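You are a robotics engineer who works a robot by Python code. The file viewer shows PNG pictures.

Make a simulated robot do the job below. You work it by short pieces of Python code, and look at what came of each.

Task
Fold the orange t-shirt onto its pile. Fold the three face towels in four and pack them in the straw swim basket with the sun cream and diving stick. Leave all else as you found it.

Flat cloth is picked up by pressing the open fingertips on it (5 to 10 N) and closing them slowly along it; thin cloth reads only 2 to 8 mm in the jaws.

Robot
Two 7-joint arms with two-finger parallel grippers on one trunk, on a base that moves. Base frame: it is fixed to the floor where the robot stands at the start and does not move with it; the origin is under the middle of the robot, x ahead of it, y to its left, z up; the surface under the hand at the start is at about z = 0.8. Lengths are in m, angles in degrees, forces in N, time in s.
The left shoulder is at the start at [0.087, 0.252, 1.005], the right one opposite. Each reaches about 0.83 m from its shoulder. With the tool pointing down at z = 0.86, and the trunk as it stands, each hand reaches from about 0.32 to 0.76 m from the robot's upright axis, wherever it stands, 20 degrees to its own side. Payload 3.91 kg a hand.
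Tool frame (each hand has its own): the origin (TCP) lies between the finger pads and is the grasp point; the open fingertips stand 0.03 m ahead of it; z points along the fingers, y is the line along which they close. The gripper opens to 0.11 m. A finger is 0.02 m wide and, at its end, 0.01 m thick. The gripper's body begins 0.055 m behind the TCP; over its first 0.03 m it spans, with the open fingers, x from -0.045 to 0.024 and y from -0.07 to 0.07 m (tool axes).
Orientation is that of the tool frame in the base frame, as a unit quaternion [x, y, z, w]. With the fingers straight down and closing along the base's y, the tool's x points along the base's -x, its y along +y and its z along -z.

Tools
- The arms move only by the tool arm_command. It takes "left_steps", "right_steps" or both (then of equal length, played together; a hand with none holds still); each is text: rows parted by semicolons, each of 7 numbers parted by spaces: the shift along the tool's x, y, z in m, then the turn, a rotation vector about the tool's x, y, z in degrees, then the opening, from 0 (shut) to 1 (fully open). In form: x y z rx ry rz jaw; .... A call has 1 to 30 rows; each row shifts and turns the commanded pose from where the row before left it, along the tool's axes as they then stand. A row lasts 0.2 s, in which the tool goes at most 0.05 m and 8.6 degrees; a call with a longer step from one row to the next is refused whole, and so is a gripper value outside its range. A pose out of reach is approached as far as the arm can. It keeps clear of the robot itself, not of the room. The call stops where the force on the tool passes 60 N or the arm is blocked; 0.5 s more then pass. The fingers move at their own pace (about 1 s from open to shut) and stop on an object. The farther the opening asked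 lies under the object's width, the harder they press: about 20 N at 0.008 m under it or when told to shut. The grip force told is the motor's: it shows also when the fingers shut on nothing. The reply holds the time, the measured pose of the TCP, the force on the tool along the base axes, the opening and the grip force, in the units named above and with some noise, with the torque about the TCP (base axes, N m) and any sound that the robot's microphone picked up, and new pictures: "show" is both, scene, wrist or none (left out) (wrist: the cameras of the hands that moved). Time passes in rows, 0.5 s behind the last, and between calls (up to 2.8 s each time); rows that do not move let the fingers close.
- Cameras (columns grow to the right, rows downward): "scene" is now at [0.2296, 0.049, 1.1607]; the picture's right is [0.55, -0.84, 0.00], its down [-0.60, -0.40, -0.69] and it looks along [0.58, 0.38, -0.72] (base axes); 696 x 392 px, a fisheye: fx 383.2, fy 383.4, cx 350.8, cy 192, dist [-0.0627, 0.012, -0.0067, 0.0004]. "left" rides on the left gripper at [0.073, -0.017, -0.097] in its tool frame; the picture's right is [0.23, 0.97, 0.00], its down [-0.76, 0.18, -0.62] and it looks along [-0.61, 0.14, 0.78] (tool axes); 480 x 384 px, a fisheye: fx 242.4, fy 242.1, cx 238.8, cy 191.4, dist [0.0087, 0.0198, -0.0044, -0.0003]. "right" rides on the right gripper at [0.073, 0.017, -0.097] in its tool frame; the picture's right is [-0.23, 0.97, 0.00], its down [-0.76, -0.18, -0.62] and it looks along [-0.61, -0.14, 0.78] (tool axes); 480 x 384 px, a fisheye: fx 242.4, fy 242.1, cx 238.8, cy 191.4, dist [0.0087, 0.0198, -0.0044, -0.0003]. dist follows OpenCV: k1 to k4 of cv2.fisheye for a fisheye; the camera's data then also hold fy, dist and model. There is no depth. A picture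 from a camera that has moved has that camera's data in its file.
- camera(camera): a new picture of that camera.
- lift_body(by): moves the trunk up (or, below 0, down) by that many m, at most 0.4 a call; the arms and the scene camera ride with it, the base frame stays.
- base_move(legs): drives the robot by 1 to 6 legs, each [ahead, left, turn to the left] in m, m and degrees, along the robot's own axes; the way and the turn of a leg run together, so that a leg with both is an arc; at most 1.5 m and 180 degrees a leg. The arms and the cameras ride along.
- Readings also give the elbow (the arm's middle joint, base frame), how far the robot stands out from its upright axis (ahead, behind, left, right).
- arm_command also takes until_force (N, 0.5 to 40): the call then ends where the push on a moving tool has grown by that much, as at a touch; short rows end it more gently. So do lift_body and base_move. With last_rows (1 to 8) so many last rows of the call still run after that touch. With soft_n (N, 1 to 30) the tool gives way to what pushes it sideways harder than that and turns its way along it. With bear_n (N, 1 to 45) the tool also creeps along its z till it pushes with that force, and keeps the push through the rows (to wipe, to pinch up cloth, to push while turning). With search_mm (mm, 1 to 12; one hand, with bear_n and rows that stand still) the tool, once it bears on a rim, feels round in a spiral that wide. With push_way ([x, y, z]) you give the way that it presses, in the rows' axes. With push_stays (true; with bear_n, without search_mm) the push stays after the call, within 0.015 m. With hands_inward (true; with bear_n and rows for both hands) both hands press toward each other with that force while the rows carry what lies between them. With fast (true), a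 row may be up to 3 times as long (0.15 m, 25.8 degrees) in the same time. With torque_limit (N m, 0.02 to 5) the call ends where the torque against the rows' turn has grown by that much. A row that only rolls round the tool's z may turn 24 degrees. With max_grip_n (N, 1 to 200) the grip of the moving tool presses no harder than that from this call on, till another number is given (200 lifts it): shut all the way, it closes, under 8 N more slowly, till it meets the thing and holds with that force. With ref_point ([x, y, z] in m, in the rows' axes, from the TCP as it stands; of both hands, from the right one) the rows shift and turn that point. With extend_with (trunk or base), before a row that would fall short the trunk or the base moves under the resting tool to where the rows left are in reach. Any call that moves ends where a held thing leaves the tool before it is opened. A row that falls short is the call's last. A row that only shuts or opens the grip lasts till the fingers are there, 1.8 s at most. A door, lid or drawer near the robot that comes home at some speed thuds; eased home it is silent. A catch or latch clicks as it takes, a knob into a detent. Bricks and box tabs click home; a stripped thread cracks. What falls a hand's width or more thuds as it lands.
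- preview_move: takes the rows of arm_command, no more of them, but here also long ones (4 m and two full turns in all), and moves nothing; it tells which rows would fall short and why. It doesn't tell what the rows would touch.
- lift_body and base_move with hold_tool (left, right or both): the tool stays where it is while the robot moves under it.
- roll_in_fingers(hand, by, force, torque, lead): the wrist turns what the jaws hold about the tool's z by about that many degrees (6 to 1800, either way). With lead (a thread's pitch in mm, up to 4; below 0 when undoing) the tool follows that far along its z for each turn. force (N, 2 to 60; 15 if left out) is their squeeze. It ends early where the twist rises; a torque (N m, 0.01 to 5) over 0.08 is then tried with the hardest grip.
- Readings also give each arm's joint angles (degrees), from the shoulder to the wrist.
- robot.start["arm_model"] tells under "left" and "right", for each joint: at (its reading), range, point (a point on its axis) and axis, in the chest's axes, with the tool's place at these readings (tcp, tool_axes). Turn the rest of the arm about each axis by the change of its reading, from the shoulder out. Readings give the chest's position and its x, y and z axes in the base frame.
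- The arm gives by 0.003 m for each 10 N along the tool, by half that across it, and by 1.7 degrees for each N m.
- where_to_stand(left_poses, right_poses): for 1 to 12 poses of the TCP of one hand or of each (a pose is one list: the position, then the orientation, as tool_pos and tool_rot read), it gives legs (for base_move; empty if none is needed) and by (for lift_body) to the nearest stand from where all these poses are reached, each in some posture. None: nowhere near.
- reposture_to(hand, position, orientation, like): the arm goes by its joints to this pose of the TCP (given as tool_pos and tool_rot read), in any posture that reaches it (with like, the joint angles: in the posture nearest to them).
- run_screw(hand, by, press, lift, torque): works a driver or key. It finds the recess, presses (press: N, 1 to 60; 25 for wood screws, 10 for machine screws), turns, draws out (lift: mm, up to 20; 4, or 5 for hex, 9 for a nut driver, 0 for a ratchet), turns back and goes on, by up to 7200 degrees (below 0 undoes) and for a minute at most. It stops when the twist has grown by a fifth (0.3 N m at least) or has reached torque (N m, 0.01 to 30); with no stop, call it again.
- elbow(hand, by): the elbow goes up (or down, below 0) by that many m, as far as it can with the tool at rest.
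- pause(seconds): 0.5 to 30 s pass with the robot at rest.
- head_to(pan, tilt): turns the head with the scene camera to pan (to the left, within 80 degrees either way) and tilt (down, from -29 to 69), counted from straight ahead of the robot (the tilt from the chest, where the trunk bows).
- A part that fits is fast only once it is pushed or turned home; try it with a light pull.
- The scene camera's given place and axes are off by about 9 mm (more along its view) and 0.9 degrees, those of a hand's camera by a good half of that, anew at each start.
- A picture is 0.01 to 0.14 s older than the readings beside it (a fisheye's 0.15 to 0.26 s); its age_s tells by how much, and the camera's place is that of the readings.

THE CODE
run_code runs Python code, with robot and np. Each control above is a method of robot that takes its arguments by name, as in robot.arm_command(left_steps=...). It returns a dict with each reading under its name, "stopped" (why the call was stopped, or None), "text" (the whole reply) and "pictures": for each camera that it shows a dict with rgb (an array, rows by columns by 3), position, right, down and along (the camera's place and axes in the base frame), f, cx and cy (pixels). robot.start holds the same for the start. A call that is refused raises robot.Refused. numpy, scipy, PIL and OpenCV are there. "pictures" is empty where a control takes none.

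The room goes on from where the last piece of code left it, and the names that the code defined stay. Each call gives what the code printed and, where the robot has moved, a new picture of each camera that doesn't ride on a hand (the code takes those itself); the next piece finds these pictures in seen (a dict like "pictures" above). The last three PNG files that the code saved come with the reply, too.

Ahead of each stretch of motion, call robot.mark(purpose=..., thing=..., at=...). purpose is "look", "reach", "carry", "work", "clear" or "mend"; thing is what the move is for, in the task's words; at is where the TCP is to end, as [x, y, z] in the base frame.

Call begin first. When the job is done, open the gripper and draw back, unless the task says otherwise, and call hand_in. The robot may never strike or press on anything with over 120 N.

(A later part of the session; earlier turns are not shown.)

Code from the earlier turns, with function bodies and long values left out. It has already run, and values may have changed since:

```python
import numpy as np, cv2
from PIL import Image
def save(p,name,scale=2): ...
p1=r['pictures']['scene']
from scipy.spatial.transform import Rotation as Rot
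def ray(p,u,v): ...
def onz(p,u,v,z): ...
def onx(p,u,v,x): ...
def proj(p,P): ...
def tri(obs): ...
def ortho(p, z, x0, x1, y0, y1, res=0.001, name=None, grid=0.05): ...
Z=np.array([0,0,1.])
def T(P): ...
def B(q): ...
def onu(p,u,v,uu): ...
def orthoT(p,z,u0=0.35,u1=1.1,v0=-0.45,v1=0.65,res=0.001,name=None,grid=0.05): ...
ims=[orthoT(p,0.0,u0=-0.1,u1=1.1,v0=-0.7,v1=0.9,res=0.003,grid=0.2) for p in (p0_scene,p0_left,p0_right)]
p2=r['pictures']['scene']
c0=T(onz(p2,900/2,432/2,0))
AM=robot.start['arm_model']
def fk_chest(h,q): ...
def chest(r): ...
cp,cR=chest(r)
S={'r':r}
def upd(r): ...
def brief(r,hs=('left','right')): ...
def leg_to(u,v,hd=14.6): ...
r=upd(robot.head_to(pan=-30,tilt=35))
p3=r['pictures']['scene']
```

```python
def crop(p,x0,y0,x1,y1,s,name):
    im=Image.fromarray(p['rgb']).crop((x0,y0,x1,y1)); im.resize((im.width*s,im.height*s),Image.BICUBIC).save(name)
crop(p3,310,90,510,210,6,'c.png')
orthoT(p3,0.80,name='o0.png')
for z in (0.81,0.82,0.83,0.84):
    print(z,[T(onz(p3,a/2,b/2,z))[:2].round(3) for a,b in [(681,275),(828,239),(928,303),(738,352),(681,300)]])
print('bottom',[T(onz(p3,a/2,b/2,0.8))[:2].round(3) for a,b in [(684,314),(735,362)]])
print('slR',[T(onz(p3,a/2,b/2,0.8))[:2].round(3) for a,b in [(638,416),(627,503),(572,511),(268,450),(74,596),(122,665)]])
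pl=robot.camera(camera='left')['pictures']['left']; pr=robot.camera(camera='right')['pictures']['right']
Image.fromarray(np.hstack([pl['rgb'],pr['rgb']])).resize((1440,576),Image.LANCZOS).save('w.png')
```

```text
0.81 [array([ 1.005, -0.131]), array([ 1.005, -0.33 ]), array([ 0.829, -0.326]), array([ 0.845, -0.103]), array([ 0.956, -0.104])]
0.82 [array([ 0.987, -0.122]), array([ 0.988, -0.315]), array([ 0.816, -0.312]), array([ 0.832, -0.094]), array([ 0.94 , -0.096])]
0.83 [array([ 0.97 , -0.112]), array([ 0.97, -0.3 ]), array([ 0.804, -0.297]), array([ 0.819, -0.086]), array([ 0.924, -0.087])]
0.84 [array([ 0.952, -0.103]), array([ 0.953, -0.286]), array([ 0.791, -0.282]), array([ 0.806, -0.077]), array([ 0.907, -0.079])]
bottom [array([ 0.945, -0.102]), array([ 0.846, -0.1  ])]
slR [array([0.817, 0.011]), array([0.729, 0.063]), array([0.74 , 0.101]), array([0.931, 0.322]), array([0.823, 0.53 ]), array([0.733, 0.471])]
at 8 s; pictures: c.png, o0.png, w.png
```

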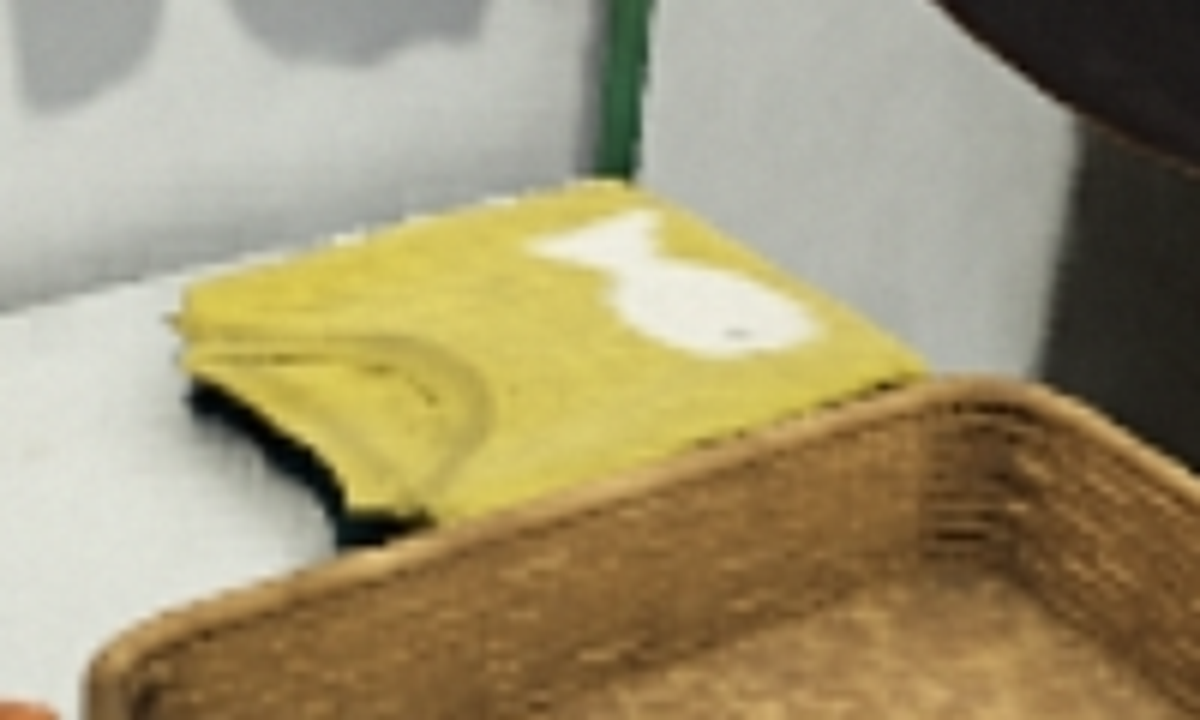

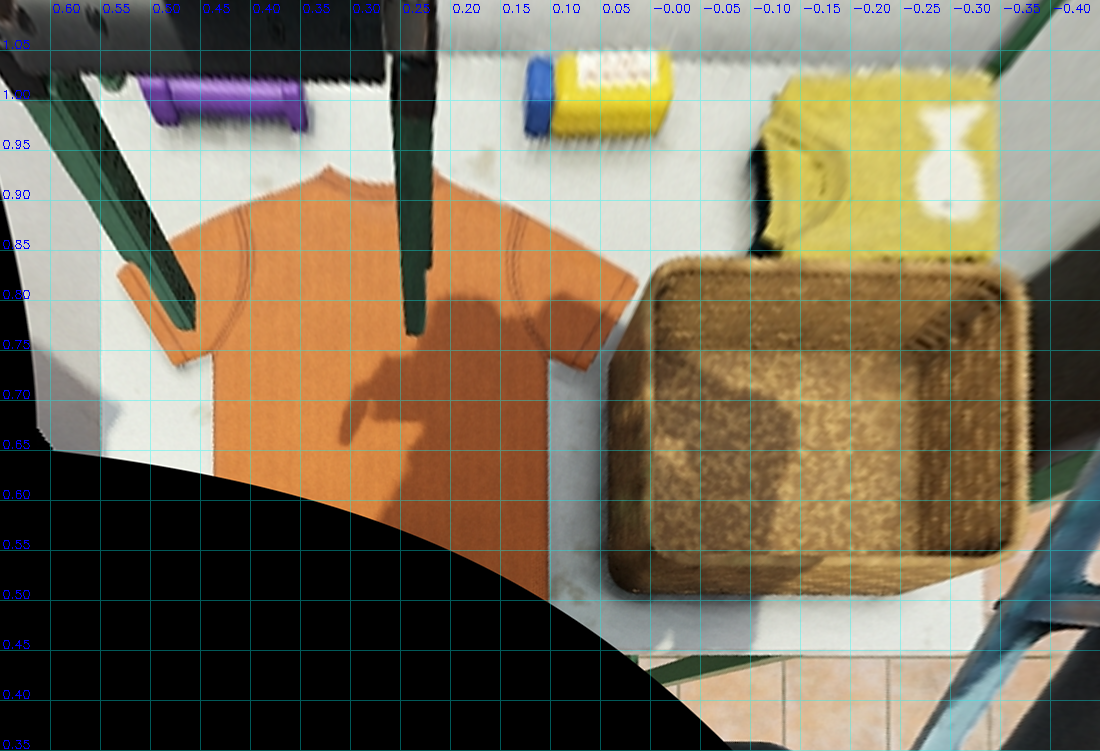

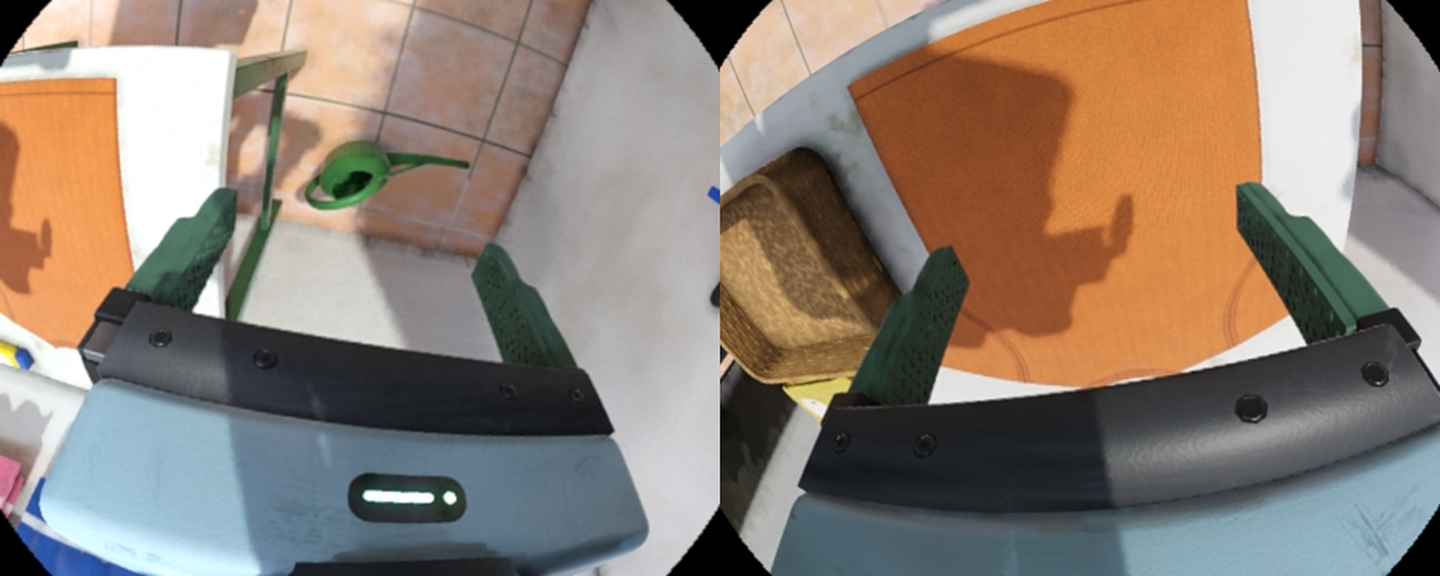

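```python
from scipy.optimize import least_squares
r0=robot.start; r3=S['r']
def tool(r,h): return np.array(r[h+'_tool_pos']),Rot.from_quat(r[h+'_tool_rot']).as_matrix()
def corr(p,e):
    R=np.array([p['right'],p['down'],p['along']]).T
    R=Rot.from_matrix(R).as_matrix()
    q=dict(p); q['position']=np.array(p['position'])+R@e[:3]
    R2=R@Rot.from_rotvec(e[3:]).as_matrix(); q['right'],q['down'],q['along']=R2.T
    return q
PICS={'s0':('scene',p0_scene),'s1':('scene',p1),'s2':('scene',p2),'s3':('scene',p3),'l0':('left',p0_left),'r0':('right',p0_right),'l3':('left',pl),'r3':('right',pr)}
def h2(a,b,s=2): return ((a+0.5)/s-0.5,(b+0.5)/s-0.5)
OBS={
'hemL':{'s0':h2(268,358),'l0':h2(667,191),'l3':h2(115,79,1.5)},
'hemR':{'s0':h2(659,483),'l0':h2(210,217),'r0':h2(780,91),'s2':h2(331,333),'r3':h2(128,87,1.5)},
'armL':{'s0':h2(440,184),'l0':h2(622,454),'s3':h2(157,643),'s1':h2(213,720),'s2':h2(62,190)},
'armR':{'s0':h2(773,241),'s2':h2(355,69),'s3':h2(572,511)},
'slL1':{'s0':h2(403,184),'s1':h2(178,717),'s2':h2(33,213),'s3':h2(122,665)},
'slL2':{'s0':h2(411,141),'s1':h2(182,668),'s2':h2(27,172),'s3':h2(74,596)},
'slR1':{'s0':h2(817,259),'s3':h2(627,503)},
'slR2':{'s3':h2(638,416)},
'nkL':{'s0':h2(620,117),'s1':h2(372,656),'s2':h2(190,37),'s3':h2(268,450)},
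'nkR':{'s0':h2(712,129),'s1':h2(462,666),'s2':h2(272,3)},
'tL':{'s0':h2(174,355),'l0':h2(802,165),'l3':h2(236,55,1.5)},
'tR':{'s0':h2(1305,672),'r0':h2(213,342),'s2':h2(1051,229),'s3':h2(1217,527)},
}
def tip(r,h,s):
    P,R=tool(r,h); return P+R@np.array([0,s*(r[h+'_finger_gap']/2+0.005),0.03])
FIX=[('s0',tip(r0,'right',1),h2(952,335)),('s0',tip(r0,'right',-1),h2(1220,466)),('s0',tip(r0,'left',-1),h2(352,208)),('s0',tip(r0,'left',1),h2(253,160)),
('s2',tip(r0,'right',1),h2(482,46)),('s2',tip(r0,'right',-1),h2(810,44)),('s3',tip(r3,'right',-1),h2(387,548)),('s3',tip(r3,'right',1),h2(128,625))]
for k,P,uv in FIX: print(k,proj(PICS[k][1],P),np.array(uv))
names=list(OBS)
def fit(zfix=None):
    def unpack(x):
        E={'scene':x[0:6],'left':x[6:12],'right':x[12:18]}; return E,x[18],x[19:].reshape(-1,2)
    def res(x):
        E,z,pts=unpack(x); C={k:corr(p,E[c]) for k,(c,p) in PICS.items()}; o=[]
        for n,xy in zip(names,pts):
            P=np.array([*xy,z+(0 if n[0]=='t' else 0.003)])
            for k,uv in OBS[n].items(): o+=list((proj(C[k],P)-uv)/0.8)
        for k,P,uv in FIX: o+=list((proj(C[k],P)-uv)/4)
        o+=list(E['scene']/np.array([.005,.005,.008,.009,.009,.009]))
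        for c in('left','right'): o+=list(E[c]/np.array([.003,.003,.004,.005,.005,.005]))
        o.append((z-0.8)/0.01 if zfix is None else (z-zfix)/0.001)
        return np.array(o)
    x0=np.zeros(19+2*len(names)); x0[18]=0.8
    for i,n in enumerate(names):
        k,uv=next(iter(OBS[n].items())); x0[19+2*i:21+2*i]=onz(PICS[k][1],*uv,0.8)[:2]
    s=least_squares(res,x0,loss='soft_l1'); E,z,pts=unpack(s.x)
    print('rms',np.sqrt(np.mean(s.fun**2)),'z',z,E)
    PT={n:T([*xy,z]) for n,xy in zip(names,pts)}
    for n in names: print(n,PT[n])
    return E,z,PT
E,zt,PT=fit()
```

```text
s0 [482.1212 158.3818] [475.75 167.25]
s0 [615.5238 220.3332] [609.75 232.75]
s0 [168.6186 104.4984] [175.75 103.75]
s0 [119.6158  81.4733] [126.25  79.75]
s2 [242.4621  14.7906] [240.75  22.75]
s2 [404.1496   9.8453] [404.75  21.75]
s3 [193.334  268.0291] [193.25 273.75]
s3 [ 66.3041 310.1744] [ 63.75 312.25]
rms 1.0831859423492265 z 0.8017107122415887 {'scene': array([ 0.0003, -0.0022, -0.0074,  0.0071, -0.0011, -0.0188]), 'left': array([-0.0002,  0.0093, -0.0088, -0.0012,  0.0035,  0.0015]), 'right': array([-0.0008,  0.0006,  0.0077, -0.0019, -0.0114,  0.0088])}
hemL [0.4748 0.4303 0.8017]
hemR [0.479  0.0991 0.8017]
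armL [0.7355 0.4347 0.8017]
armR [0.7404 0.1017 0.8017]
slL1 [0.7233 0.4735 0.8017]
slL2 [0.8088 0.5297 0.8017]
slR1 [0.7298 0.0622 0.8017]
slR2 [0.8202 0.0103 0.8017]
nkL [0.9217 0.3238 0.8017]
nkR [0.9223 0.2175 0.8017]
tL [0.4451 0.5438 0.8017]
tR [ 0.4569 -0.351   0.8017]
at 8 s; pictures: none, as the robot has not moved
```

```python
PB={n:B(p) for n,p in PT.items()}
TH=np.radians(15.3)
U=np.array([np.cos(TH),np.sin(TH),0]); V=np.array([-np.sin(TH),np.cos(TH),0])
RT=np.array([U,V,Z]).T
PT={n:T(p) for n,p in PB.items()}
for n in PT: print(n,PT[n])
brief(S['r'])
from scipy.spatial.transform import Slerp
from scipy.interpolate import PchipInterpolator
def Rx(a): return Rot.from_euler('x',a,degrees=True).as_matrix()
def Ry(a): return Rot.from_euler('y',a,degrees=True).as_matrix()
def Rz(a): return Rot.from_euler('z',a,degrees=True).as_matrix()
R0=np.diag([-1.,1,-1])
def ori(yaw=0,fwd=0,left=0):
    # table frame. yaw about vertical first, then lean: fwd>0 fingers point ahead, left>0 fingers point left
    return Rx(left)@Ry(-fwd)@Rz(yaw)@R0
def cur(h,r=None):
    r=r or S['r']; P,R=tool(r,h); R=RT.T@R
    return T(P)+0.03*R[:,2],R,min(1,max(0,r[h+'_finger_gap']/0.11))   # fingertip point, in table frame
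JAW={'left':1.0,'right':1.0}
def spline(h,way,n,start=None):
    # way: list of (frac, tip, R, jaw); returns n poses after the start
    P,R,_=start or cur(h); j0=JAW[h] if start is None else start[2]
    ts=[0]+[w[0] for w in way]; Ps=[P]+[np.array(w[1],float) for w in way]; Rs=[R]+[w[2] for w in way]; js=[j0]+[w[3] for w in way]
    t=np.linspace(0,ts[-1],n+1)[1:]
    Pi=PchipInterpolator(ts,np.array(Ps))(t); Ri=Slerp(ts,Rot.from_matrix(np.array(Rs)))(t).as_matrix(); ji=np.interp(t,ts,js)
    return [(Pi[i],Ri[i],ji[i]) for i in range(n)]
def rows(h,poses,start=None,check=True):
    P,R,_=start or cur(h); P=P-0.03*R[:,2]; out=[]
    for tp,R2,j in poses:
        P2=np.array(tp)-0.03*R2[:,2]; d=R.T@(P2-P); rv=np.degrees(Rot.from_matrix(R.T@R2).as_rotvec())
        if check: assert np.linalg.norm(d)<0.0499 and np.linalg.norm(rv)<8.59,(h,len(out),np.linalg.norm(d),np.linalg.norm(rv))
        out.append(' '.join(f'{x:.5f}' for x in d)+' '+' '.join(f'{x:.3f}' for x in rv)+f' {j:.3f}'); P,R=P2,R2
    return '; '.join(out)
def prev(L=None,Rr=None):
    kw={}
    if L is not None: kw['left_steps']=rows('left',L,check=False)
    if Rr is not None: kw['right_steps']=rows('right',Rr,check=False)
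    r=robot.preview_move(**kw); print(r['text']); return r
def tcpB(pose): return [round(float(x),4) for x in B(np.array(pose[0])-0.03*pose[1][:,2])]
def go(L=None,Rr=None,**kw):
    if L is not None: kw['left_steps']=rows('left',L)
    if Rr is not None: kw['right_steps']=rows('right',Rr)
    r=upd(robot.arm_command(**kw))
    if L is not None: JAW['left']=L[-1][2]
    if Rr is not None: JAW['right']=Rr[-1][2]
    st(r); return r
def st(r):
    print('t',r['time_s'],'stopped',r['stopped'],'chest',T(r['chest position']).round(3))
    for h in ('left','right'):
        P,R,_=cur(h,r); print(' ',h,'tip',P,'z',R[:,2].round(2),'F',r[h+'_ft_force'],'gap',r[h+'_finger_gap'],'gf',r[h+'_grip_force'],'q',r[h+'_joint angles'],'elb',T(r[h+'_elbow']).round(2))
    keys=('time_s','left_','right_','trunk','robot x','stands','chest','head')
    for l in r['text'].split('\n'):
        if not l.startswith(keys): print('  >>',l)
def cam(c):
    p=robot.camera(camera=c)['pictures'][c]; return corr(p,E[c])
vc=(PT['hemL'][1]+PT['hemR'][1])/2; print('centre',vc)
L=[([0.81,0.485,0.85],ori(0,10),.35),([0.81,0.47,0.803],ori(0,10),.35),([0.81,0.35,0.92],ori(0,20,10),0),([0.81,0.23,0.82],ori(0,30,20),0)]
Rr=[([0.505,0.41,0.85],ori(-90),.35),([0.505,0.41,0.803],ori(-90),.35),([0.505,0.35,0.87],ori(-90,0,30),0),([0.505,0.28,0.82],ori(-90,0,60),0)]
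prev(L,Rr);
```

```text
hemL [0.48   0.4244 0.8017]
hemR [0.4802 0.0932 0.8017]
armL [0.7408 0.4257 0.8017]
armR [0.7416 0.0926 0.8017]
slL1 [0.729  0.4646 0.8017]
slL2 [0.8152 0.5198 0.8017]
slR1 [0.7305 0.0533 0.8017]
slR2 [0.8203 0.0003 0.8017]
nkL [0.9256 0.3126 0.8017]
nkR [0.9249 0.2063 0.8017]
tL [0.4517 0.5383 0.8017]
tR [ 0.4526 -0.3566  0.8017]
t 7.7 stopped None base [0.1231 0.2568] 15.0 chest [0.1186, 0.3003, 1.0163]
  left T [0.4961 0.6634 1.0166] F [0.4, 0.0, 0.2] gap 0.11 gf 0.0 q [32.9, 108.4, 29.3, 117.9, 119.8, -103.3, 36.5] elb [0.25 0.82 1.12]
  right T [0.5842 0.2772 1.0083] F [-0.1, 0.0, 0.2] gap 0.11 gf 0.2 q [150.3, 8.7, -86.9, 87.6, -65.3, 97.8, -98.8] elb [ 0.51 -0.02  1.15]
centre 0.2588305957079275
left hand would fall short: row 1, 2, 3, 4 (row 1: joint 2 at its end (1 is at the shoulder); short by 0.018 m and 0.0 degrees; the last pose is in reach with the trunk moved by 0.05 m; with extend_with the robot looks for a place from which the rows are in reach)
right hand would fall short: row 1 (row 1: the arm would meet the robot's body; short by 0.011 m and 5.0 degrees; another posture of the arm reaches the last pose; with extend_with the robot looks for a place from which the rows are in reach)
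at 8 s; pictures: scene
```

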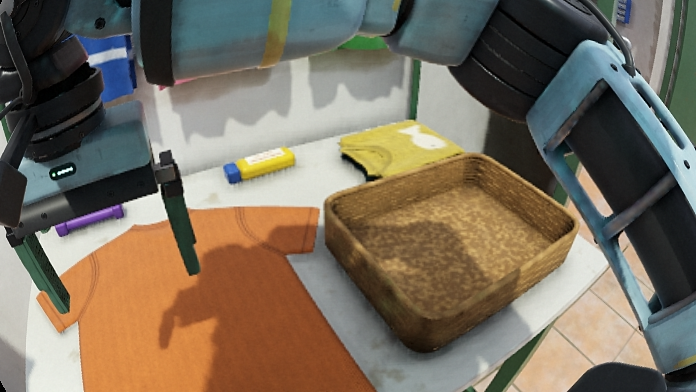

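```python
def chestT(r=None):
    cp,cR=chest(r or S['r']); return T(cp),RT.T@Rot.from_matrix(cR).as_matrix()
def fkT(h,q,ch=None):
    cp,cR=ch or chestT(); P,R,pts,axs=fk_chest(h,q); R=cR@R
    return cR@P+cp+0.03*R[:,2],R,pts@cR.T+cp,axs@cR.T
def ik(h,tp,R,q0,ch=None,it=60,margin=3,center=0.0):
    lo,hi=np.array(AM[h]['range']).T; q=np.array(q0,float); tp=np.array(tp)
    for _ in range(it):
        P,Rc,pts,axs=fkT(h,q,ch)
        e=np.r_[tp-P,0.25*Rot.from_matrix(R@Rc.T).as_rotvec()]
        if np.linalg.norm(e)<2e-4 and center==0: break
        J=np.vstack([np.cross(axs,P-pts).T,0.25*axs.T])
        n=np.linalg.norm(e); e=e*min(1,0.08/max(n,1e-9))
        Ji=J.T@np.linalg.inv(J@J.T+2e-4*np.eye(6))
        x=(q-(lo+hi)/2)/((hi-lo)/2); g=-x**7; g[3]=0
        dq=Ji@e+(np.eye(7)-Ji@J)@g*center
        q=np.clip(q+np.degrees(dq),lo+margin,hi-margin)
    P,Rc,pts,axs=fkT(h,q,ch)
    return q,np.linalg.norm(tp-P),np.degrees(np.linalg.norm(Rot.from_matrix(R@Rc.T).as_rotvec())),pts
def sols(h,tp,R,n=25,ch=None):
    rng=np.random.default_rng(0); lo,hi=np.array(AM[h]['range']).T; out=[]
    for i in range(n):
        q,e,a,pts=ik(h,tp,R,rng.uniform(lo,hi),ch,it=60)
        if e<0.002 and a<1: out.append((q,pts[3]))
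    for q,el in sorted(out,key=lambda o:(o[0][5]>0,o[1][2])): print('  ',q.round(0),el.round(2))
    return out
def track(h,poses,q0,ch=None,show=True):
    q=q0; res=[]
    for tp,R,j in poses:
        q,e,a,pts=ik(h,tp,R,q,ch,it=25,center=0.05); res.append((q,e,a,pts))
        if show: print('  ',np.round(tp,3),q.round(0),'err %.3f %.1f'%(e,a),'elb',pts[3].round(2),'wr',pts[5].round(2))
    return res
print('left sleeve'); s=sols('left',[0.81,0.485,0.85],ori(0,10))
print('left at hemR, x=-V'); s=sols('left',[0.505,0.105,0.803],ori(90))
print('left at hemR end'); s=sols('left',[0.505,0.24,0.82],ori(90,0,-60))
print('right at hemL'); s=sols('right',[0.505,0.41,0.803],ori(-90))
```

```text
left sleeve
   [ 107.   20.  -40.   68.   48. -112.   28.] [0.52 0.6  0.93]
   [ 108.   20.  -41.   68.   49. -111.   29.] [0.52 0.61 0.93]
   [ 110.   23.  -47.   68. -125.  108. -149.] [0.52 0.62 0.94]
   [ 120.   28.  -67.   68. -109.   99. -144.] [0.52 0.64 0.98]
   [ 132.   30.  -91.   68.  -92.   87. -142.] [0.51 0.65 1.04]
   [ 145.   28. -116.   68.  -74.   74. -144.] [0.51 0.64 1.1 ]
left at hemR, x=-V
   [ 108.  -15.  -71.   88. -109.  112.    7.] [0.51 0.39 0.92]
   [119. -12. -81.  88. -96. 100.  10.] [0.53 0.41 0.97]
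   [137. -12. -97.  88. -79.  81.   9.] [0.52 0.41 1.06]
left at hemR end
   [  48.   -9.  -12.  133.   58. -112.  143.] [0.31 0.45 0.69]
   [  48.   -9.  -12.  133.   58. -112.  143.] [0.31 0.45 0.69]
   [ 146.   38. -129.  133.    5.   -0. -100.] [0.48 0.7  1.09]
   [ 147.   38. -129.  133.  -25.   -1.  -70.] [0.48 0.7  1.09]
   [  48.   -9.  -12.  133. -122.  112.  -37.] [0.31 0.45 0.69]
   [  53.    8.  -21.  133. -113.   96.  -28.] [0.34 0.54 0.7 ]
   [  61.   24.  -32.  133. -107.   78.  -21.] [0.37 0.63 0.73]
   [  72.   35.  -46.  133. -103.   62.  -17.] [0.4  0.68 0.79]
   [  73.   36.  -47.  133. -103.   62.  -17.] [0.4  0.69 0.79]
   [ -34.  142.   51.  133. -133.    1.   38.] [0.48 0.7  1.08]
   [ 146.   38. -129.  133. -161.    0.   66.] [0.48 0.7  1.09]
   [ 146.   38. -129.  133. -161.    0.   66.] [0.48 0.7  1.09]
   [ 149.   36. -133.  133.   98.    3.  169.] [0.48 0.69 1.1 ]
right at hemL
   [ 107.  -15.  -71.   88. -110.  112.    7.] [0.51 0.12 0.92]
   [119. -13. -81.  88. -96. 100.   9.] [0.53 0.11 0.97]
   [137. -12. -97.  88. -79.  81.   9.] [0.52 0.1  1.06]
at 8 s; pictures: none, as the robot has not moved
```

```python
qL=np.array(S['r']['left_joint angles'])
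for tp in ([0.76,0.50,0.92],):
  for seed in ([140,29,-105,68,-81,79,-143],[140,29,-105,68,99,-79,37]):
    q1,e,a,pts=ik('left',tp,ori(0,10),seed); print(q1.round(0),e,a)
    for s in np.linspace(0,1,9):
        P,R,pts,_=fkT('left',qL+(q1-qL)*s); print('  ',P.round(2),R[:,2].round(1),pts[3].round(2),pts[5].round(2))
print('right track')
Rr=spline('right',[(1,[0.505,0.41,0.85],ori(-90),.35)],8)+[([0.505,0.41,0.803],ori(-90),.35),([0.505,0.35,0.87],ori(-90,0,30),0),([0.505,0.28,0.82],ori(-90,0,60),0)]
track('right',Rr,S['r']['right_joint angles']);
prev(None,Rr);
```

```text
[ 149.   37. -104.   81.  -79.   86. -138.] 2.0455649242542134e-06 0.00043717838008651395
   [0.5  0.66 0.99] [-0. -0. -1.] [0.25 0.82 1.12] [0.5  0.66 1.21]
   [0.62 0.73 0.99] [ 0.5  0.  -0.8] [0.23 0.84 1.07] [0.5  0.73 1.18]
   [0.71 0.79 1.03] [ 0.9  0.1 -0.5] [0.24 0.84 1.02] [0.52 0.77 1.13]
   [0.77 0.79 1.08] [ 1.   0.1 -0.1] [0.27 0.84 0.98] [0.56 0.78 1.09]
   [0.81 0.7  1.12] [ 0.9 -0.2  0.3] [0.32 0.82 0.96] [0.6  0.75 1.06]
   [0.81 0.55 1.12] [ 0.7 -0.6  0.3] [0.38 0.8  0.96] [0.65 0.69 1.05]
   [0.77 0.42 1.05] [ 0.4 -0.9 -0.1] [0.43 0.76 0.99] [0.69 0.62 1.07]
   [0.75 0.39 0.95] [ 0.2 -0.7 -0.7] [0.46 0.73 1.04] [0.71 0.55 1.1 ]
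   [0.76 0.5  0.92] [ 0.2  0.  -1. ] [0.48 0.69 1.11] [0.72 0.5  1.14]
[ 149.   37. -104.   81.  101.  -86.   42.] 2.0436266435701108e-06 0.00043697485161941227
   [0.5  0.66 0.99] [-0. -0. -1.] [0.25 0.82 1.12] [0.5  0.66 1.21]
   [0.51 0.69 0.96] [ 0.  -0.2 -1. ] [0.23 0.84 1.07] [0.5  0.73 1.18]
   [0.54 0.7  0.93] [ 0.1 -0.3 -0.9] [0.24 0.84 1.02] [0.52 0.77 1.13]
   [0.57 0.67 0.89] [ 0.1 -0.5 -0.9] [0.27 0.84 0.98] [0.56 0.78 1.09]
   [0.61 0.63 0.87] [ 0.  -0.5 -0.9] [0.32 0.82 0.96] [0.6  0.75 1.06]
   [0.66 0.58 0.86] [ 0.  -0.5 -0.9] [0.38 0.8  0.96] [0.65 0.69 1.05]
   [0.69 0.53 0.87] [ 0.  -0.4 -0.9] [0.43 0.76 0.99] [0.69 0.62 1.07]
   [0.73 0.5  0.88] [ 0.1 -0.2 -1. ] [0.46 0.73 1.04] [0.71 0.55 1.1 ]
   [0.76 0.5  0.92] [ 0.2  0.  -1. ] [0.48 0.69 1.11] [0.72 0.5  1.14]
right track
   [0.574 0.294 0.962] [150.   7. -88.  89. -66.  95. -85.] err 0.000 0.0 elb [ 0.51 -0.    1.14] wr [0.58 0.29 1.18]
   [0.564 0.31  0.946] [149.   5. -89.  90. -67.  93. -72.] err 0.000 0.0 elb [0.51 0.01 1.14] wr [0.57 0.31 1.17]
   [0.554 0.327 0.93 ] [148.   2. -89.  90. -68.  92. -58.] err 0.000 0.0 elb [0.52 0.02 1.13] wr [0.56 0.33 1.15]
   [0.545 0.343 0.914] [146.  -0. -90.  90. -69.  90. -45.] err 0.000 0.0 elb [0.52 0.04 1.12] wr [0.55 0.34 1.13]
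   [0.535 0.36  0.898] [145.  -3. -90.  90. -70.  89. -31.] err 0.000 0.0 elb [0.52 0.05 1.12] wr [0.54 0.36 1.12]
   [0.525 0.377 0.882] [144.  -6. -91.  89. -72.  87. -18.] err 0.000 0.0 elb [0.52 0.07 1.11] wr [0.53 0.38 1.1 ]
   [0.515 0.393 0.866] [142.  -9. -92.  88. -73.  86.  -5.] err 0.000 0.0 elb [0.52 0.08 1.1 ] wr [0.52 0.39 1.09]
   [0.505 0.41  0.85 ] [141. -12. -92.  87. -75.  85.   8.] err 0.000 0.0 elb [0.52 0.1  1.09] wr [0.51 0.41 1.07]
   [0.505 0.41  0.803] [135. -12. -96.  88. -80.  83.   9.] err 0.000 0.0 elb [0.52 0.1  1.06] wr [0.51 0.41 1.02]
   [0.505 0.35  0.87 ] [131.  17. -85. 118. -88.  64.  12.] err 0.000 0.0 elb [ 0.53 -0.07  1.04] wr [0.51 0.24 1.06]
   [0.505 0.28  0.82 ] [108.  46. -86. 132. -96.  32. -10.] err 0.000 0.0 elb [ 0.45 -0.21  0.93] wr [0.51 0.09 0.93]
right hand would fall short: row 8, 9 (row 8: the arm would meet the robot's body; short by 0.025 m and 12.0 degrees; another posture of the arm reaches the last pose; with extend_with the robot looks for a place from which the rows are in reach)
at 8 s; pictures: scene
```

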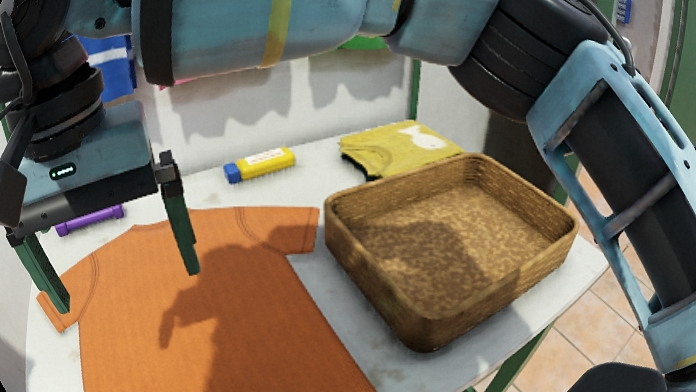

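```python
for lean in (5,10,15):
    Rr=spline('right',[(1,[0.505,0.412,0.85],ori(-90,0,lean),.35)],8)+[([0.505,0.412,0.80],ori(-90,0,lean),.35),([0.505,0.39,0.85],ori(-90,0,lean+10),0),([0.505,0.35,0.87],ori(-90,0,35),0),([0.505,0.28,0.82],ori(-90,0,60),0)]
    print(lean); prev(None,Rr);
```

```text
5
every row is in reach
10
every row is in reach
15
every row is in reach
at 8 s; pictures: scene
```

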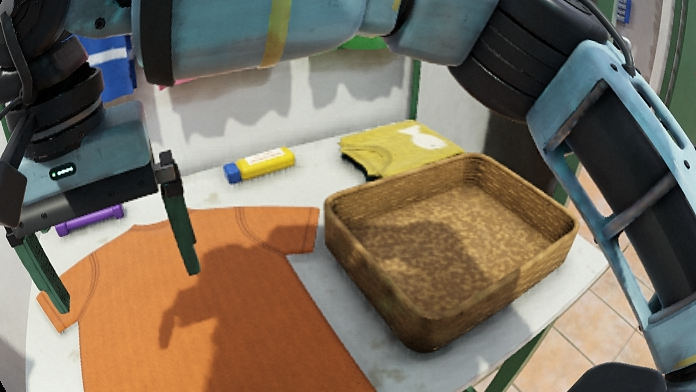

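```python
def repost(h,tp,R,like):
    pos=B(np.array(tp)-0.03*R[:,2]); q=Rot.from_matrix(RT@R).as_quat()
    r=upd(robot.reposture_to(hand=h,position=[float(x) for x in pos],orientation=[float(x) for x in q],like=[float(x) for x in like])); st(r); return r
def head(pan,tilt,name='s.png'):
    r=upd(robot.head_to(pan=pan,tilt=tilt)); p=corr(r['pictures']['scene'],E['scene']); 
    if name: save(p,name)
    return p
tp=[0.78,0.505,0.91]; R=ori(0,10)
q1,e,a,pts=ik('left',tp,R,[143,32,-104,76,-79,84,-140]); print(q1)
robot.mark(purpose="reach", thing="orange t-shirt, left sleeve", at=tcpB(([0.803,0.49,0.803],R)))
repost('left',tp,R,q1)
ps=head(8,48)
```

```text
[ 146.3361   35.0623 -103.5064   75.1849  -79.6092   85.4056 -140.9417]
t 13.7 stopped None chest [0.194 0.258 1.017]
  left tip [0.7801 0.5056 0.9096] z [ 0.17 -0.   -0.99] F [0.0, -0.2, 0.3] gap 0.11 gf 0.1 q [144.0, 35.3, -99.6, 74.9, -82.0, 87.5, -140.8] elb [0.49 0.68 1.09]
  right tip [0.584  0.277  0.9783] z [-0.   -0.01 -1.  ] F [0.3, -0.1, -0.1] gap 0.11 gf 0.1 q [150.3, 8.7, -86.9, 87.6, -65.3, 97.8, -98.8] elb [ 0.51 -0.02  1.15]
at 15 s; pictures: scene, s.png
```

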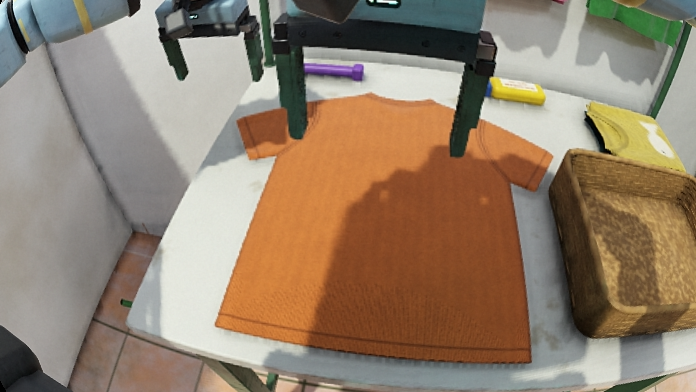

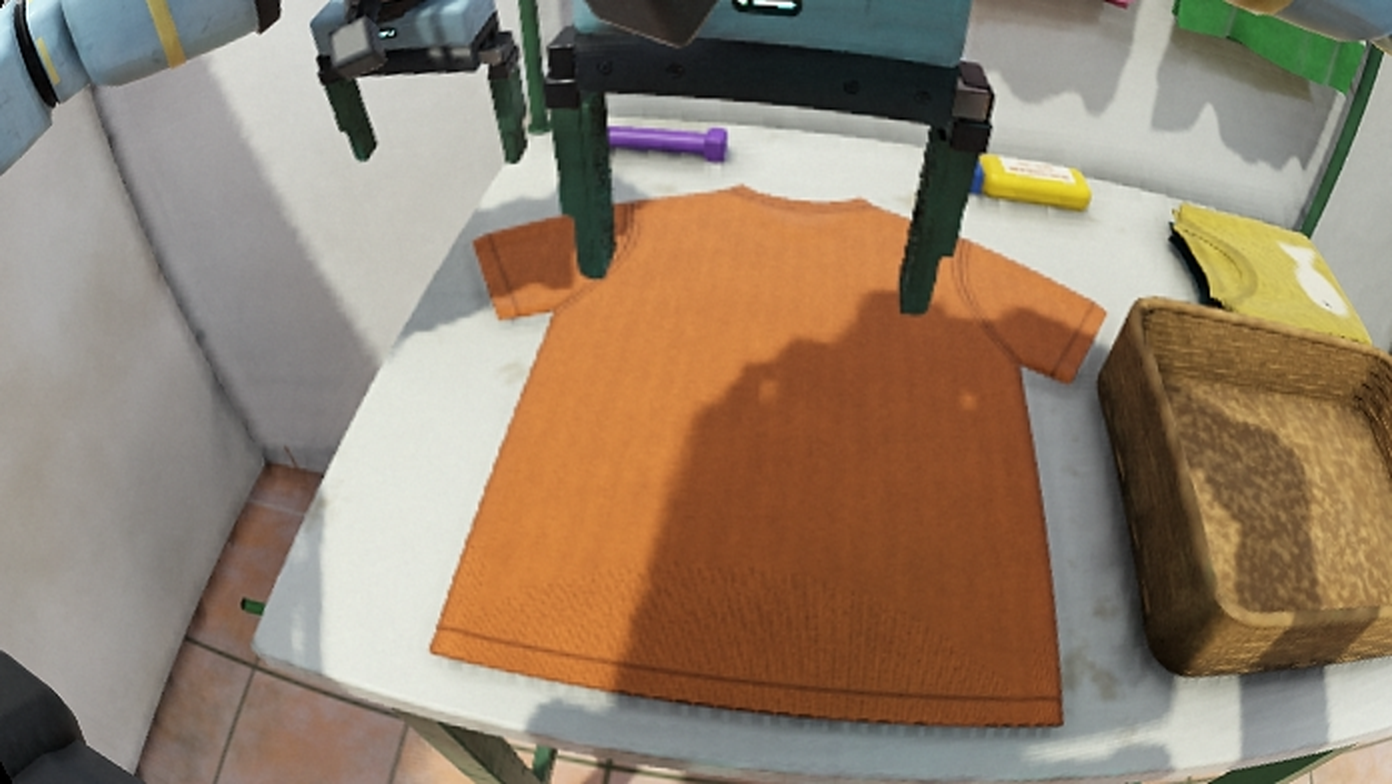

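```python
r4=S['r']; p4=robot.camera(camera='scene')['pictures']['scene']; l4=robot.camera(camera='left')['pictures']['left']
save(l4,'w.png')
orthoT(corr(p4,E['scene']),0.804,name='o0.png')
orthoT(corr(l4,E['left']),0.804,u0=0.6,u1=0.95,v0=0.25,v1=0.65,res=0.0005,name='o1.png');
for h,s,uv in [('left',1,h2(363,157)),('left',-1,h2(515,160)),('right',1,h2(595,273)),('right',-1,h2(915,310))]:
    print(h,s,proj(corr(p4,E['scene']),tip(r4,h,s)),np.array(uv))
for s in(1,-1): print(proj(corr(l4,E['left']),tip(r4,'left',s))*2,proj(l4,tip(r4,'left',s))*2)
```

```text
left 1 [189.2374  76.8164] [181.25  78.25]
left -1 [264.2813  77.4727] [257.25  79.75]
right 1 [303.4036 134.8349] [297.25 136.25]
right -1 [457.9896 152.2607] [457.25 154.75]
[643.3259 327.056 ] [653.8329 352.7966]
[295.8681 256.2197] [285.46   279.1616]
at 15 s; pictures: w.png, o0.png, o1.png
```

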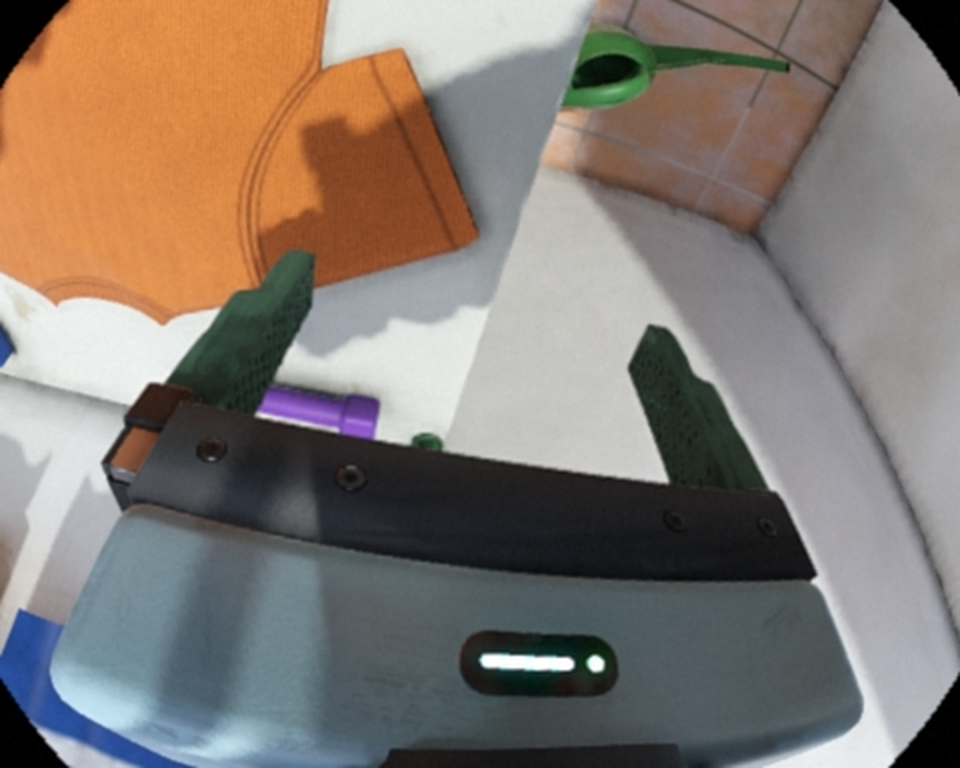

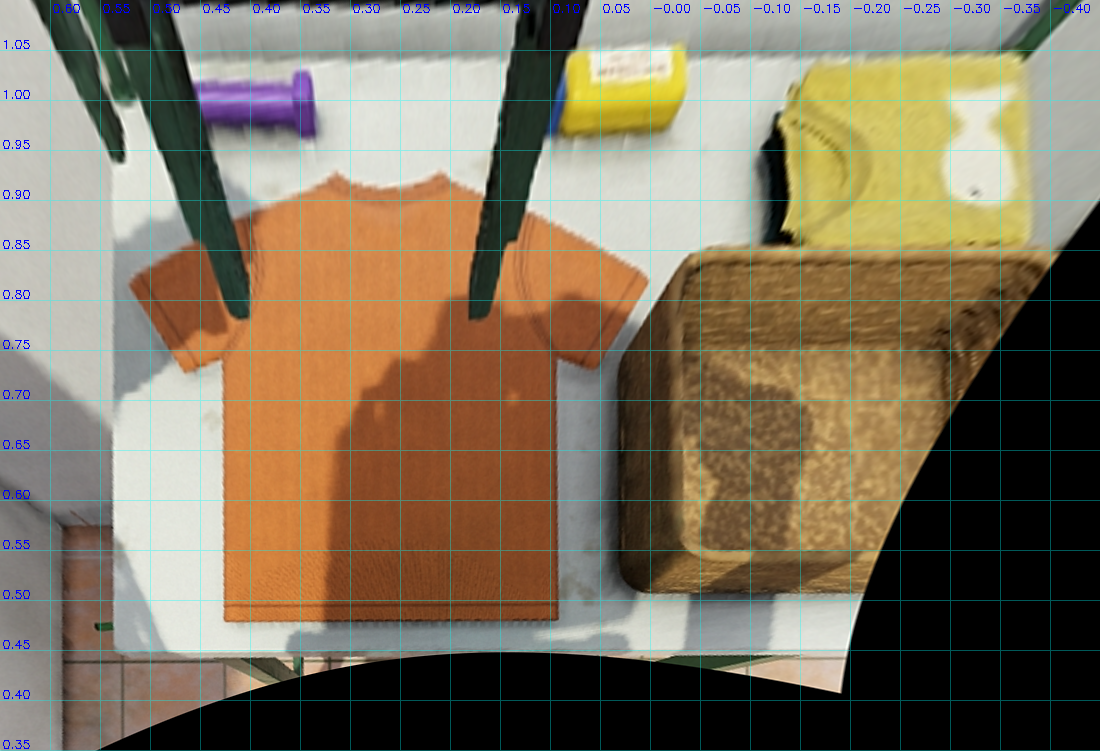

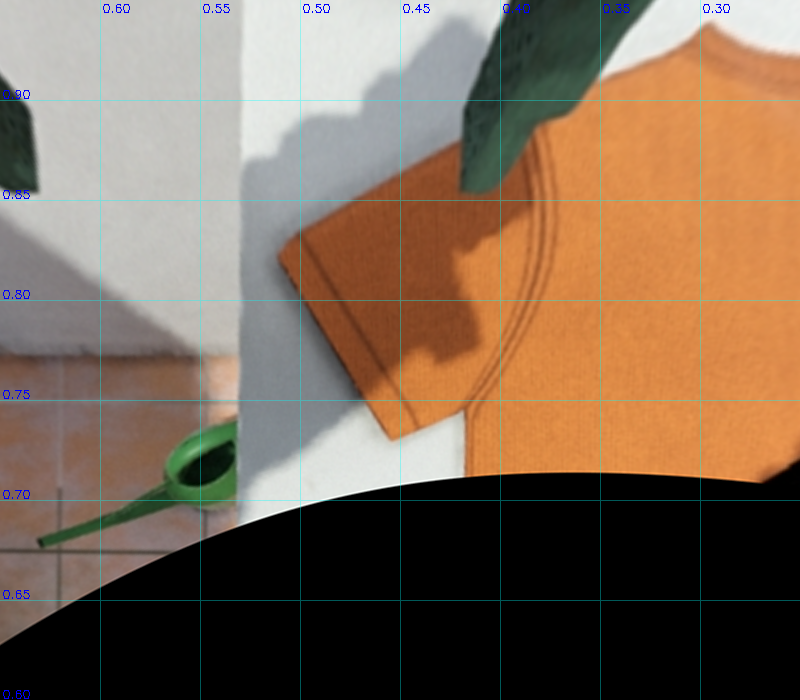

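```python
PICS['s4']=('scene',p4); PICS['l4']=('left',l4)
for n,uv in dict(hemL=(431,651),hemR=(1063,724),armL=(553,315),armR=(1021,368),slL1=(499,320),slL2=(474,241),slR1=(1069,382),slR2=(1106,310),nkL=(741,186),nkR=(861,199),tL=(253,646)).items(): OBS[n]['s4']=h2(*uv)
for n,uv in dict(armL=(322,69),slL1=(402,48),slL2=(479,238),nkL=(164,324),nkR=(56,305)).items(): OBS[n]['l4']=h2(*uv)
FIX+=[('s4',tip(r4,'left',1),h2(363,157)),('s4',tip(r4,'left',-1),h2(515,160)),('s4',tip(r4,'right',1),h2(595,273)),('s4',tip(r4,'right',-1),h2(915,310))]
def tl(r,h,x): P,R=tool(r,h); return P+R@np.array(x)
for _ in range(4):
    FIX+=[('l4',tl(r4,'left',[0,-0.055,0.03]),h2(312,272)),('l4',tl(r4,'left',[0,0.055,0.03]),h2(639,346)),('r0',tl(r0,'right',[0,-0.055,0.03]),h2(321,351)),('r0',tl(r0,'right',[0,0.055,0.03]),h2(690,267))]
E,zt,PT=fit()
C={k:corr(p,E[c]) for k,(c,p) in PICS.items()}
for k,P,uv in FIX[:16]: print(k,(proj(C[k],P)-np.array(uv)).round(1))
for n in ('armL','slL1','slL2'): print(n,T(onz(C['l4'],*OBS[n]['l4'],zt+.003)))
```

```text
rms 1.6036845004545963 z 0.8012081265131257 {'scene': array([ 0.0008, -0.0018, -0.0077,  0.0079,  0.0037, -0.0168]), 'left': array([ 0.0008,  0.0019, -0.0041, -0.0124,  0.0027,  0.007 ]), 'right': array([-0.0039,  0.0009,  0.0095, -0.0016, -0.0127,  0.0121])}
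hemL [0.4802 0.4235 0.8012]
hemR [0.4802 0.0906 0.8012]
armL [0.7425 0.4234 0.8012]
armR [0.7409 0.0892 0.8012]
slL1 [0.7286 0.4589 0.8012]
slL2 [0.8177 0.5157 0.8012]
slR1 [0.7316 0.0505 0.8012]
slR2 [ 0.8205 -0.0031  0.8012]
nkL [0.9271 0.3087 0.8012]
nkR [0.9272 0.2027 0.8012]
tL [0.4521 0.5344 0.8012]
tR [ 0.4514 -0.3601  0.8012]
s0 [ 1.3 -0.8]
s0 [-2.5 -3.9]
s0 [-4.4  3.9]
s0 [-3.4  3.4]
s2 [ 4.7 -0.7]
s2 [-1.3 -1.7]
s3 [ 0.4 -5.2]
s3 [ 4.3 -4.8]
s4 [ 5.9 -1.1]
s4 [ 4.8 -2. ]
s4 [ 3.6 -1.5]
s4 [-1.9 -2.9]
l4 [-5.1  1.2]
l4 [-2.6 -3.7]
r0 [ 1.5 -2.6]
r0 [-2.8  1.4]
armL [0.7434 0.4227 0.8042]
slL1 [0.7287 0.4575 0.8042]
slL2 [0.8194 0.5124 0.8042]
at 15 s; pictures: none, as the robot has not moved
```

```python
def wrists(r=None,name='w.png'):
    a,b=cam('left'),cam('right')
    Image.fromarray(np.hstack([a['rgb'],b['rgb']])).resize((1440,576),Image.LANCZOS).save(name); return a,b
L=spline('left',[(0.7,[0.806,0.484,0.85],ori(0,10),.32),(1,[0.810,0.480,0.818],ori(0,10),.32)],14)
Rr=spline('right',[(0.8,[0.513,0.402,0.85],ori(-90,0,8),.32),(1,[0.512,0.408,0.818],ori(-90,0,8),.32)],14)
robot.mark(purpose="reach", thing="orange t-shirt, left sleeve and hem corner", at=tcpB(L[-1]))
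r=go(L,Rr); a,b=wrists()
```

```text
t 18.4 stopped None chest [0.194 0.258 1.016]
  left tip [0.8106 0.48   0.8191] z [ 0.18 -0.   -0.98] F [0.1, -0.2, 0.3] gap 0.0356 gf 0.0 q [135.8, 29.8, -102.9, 69.1, -85.2, 77.9, -140.9] elb [0.51 0.65 1.05]
  right tip [0.512  0.4077 0.8176] z [ 0.    0.14 -0.99] F [0.0, 0.0, -0.1] gap 0.0369 gf 0.2 q [148.9, -8.5, -105.5, 94.1, -67.7, 62.8, 5.5] elb [0.51 0.08 1.13]
  >> left joints allow a turn about the tool's z of: [30.0, -310.0]
  >> right joints allow a turn about the tool's z of: [40.0, -180.0]
at 18 s; pictures: scene, w.png
```

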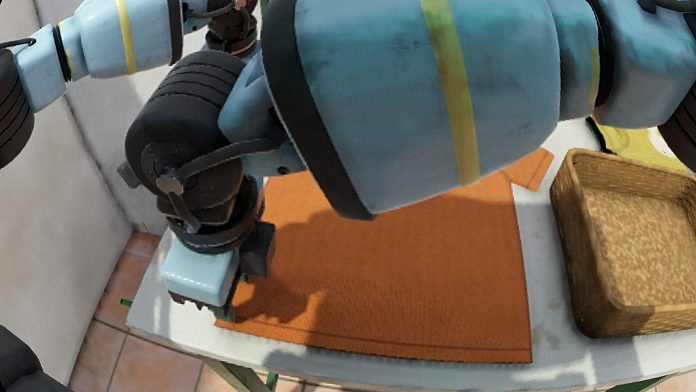

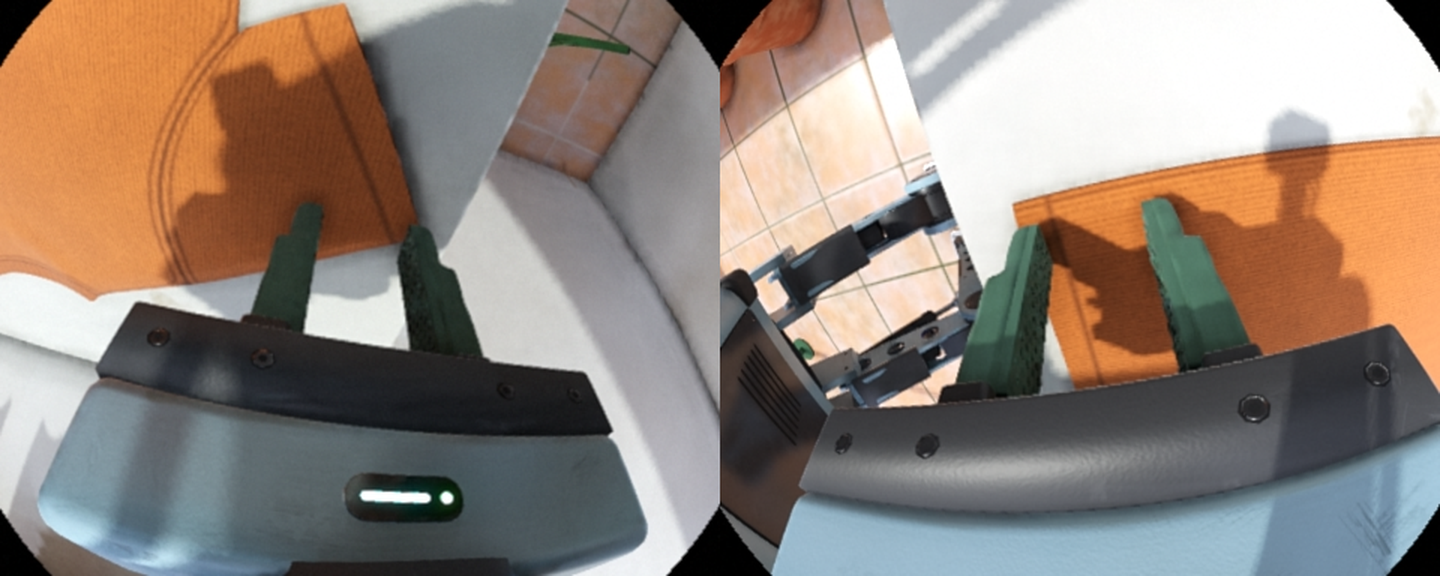

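```python
def pinch_poses(h,shift,nwait=9,nclose=8,nend=3):
    P,R,_=cur(h); j=JAW[h]; out=[(P,R,j)]*nwait
    for i in range(1,nclose+1): out.append((P+np.array(shift)*i/nclose,R,j*(1-i/nclose)))
    return out+[out[-1]]*nend
L=pinch_poses('left',[0,-0.014,0]); Rr=pinch_poses('right',[0.012,0,0])
robot.mark(purpose="work", thing="orange t-shirt, pinch the left side", at=tcpB(([0.813,0.466,0.802],L[-1][1])))
r=go(L,Rr,bear_n=7); a,b=wrists()
```

```text
t 22.5 stopped None chest [0.193 0.258 1.016]
  left tip [0.8132 0.466  0.8064] z [ 0.18 -0.   -0.98] F [-0.6, 1.4, 6.8] gap 0.0042 gf 4.8 q [134.2, 27.7, -102.8, 67.7, -86.1, 76.9, -140.0] elb [0.52 0.64 1.04]
  right tip [0.5225 0.4106 0.8041] z [-0.01  0.14 -0.99] F [-1.6, -0.4, 6.8] gap 0.0055 gf 3.7 q [146.7, -9.1, -106.7, 91.5, -68.5, 62.6, 3.5] elb [0.51 0.09 1.11]
  >> left joints allow a turn about the tool's z of: [30.0, -310.0]
  >> right joints allow a turn about the tool's z of: [10.0, -180.0]
at 23 s; pictures: scene, w.png
```

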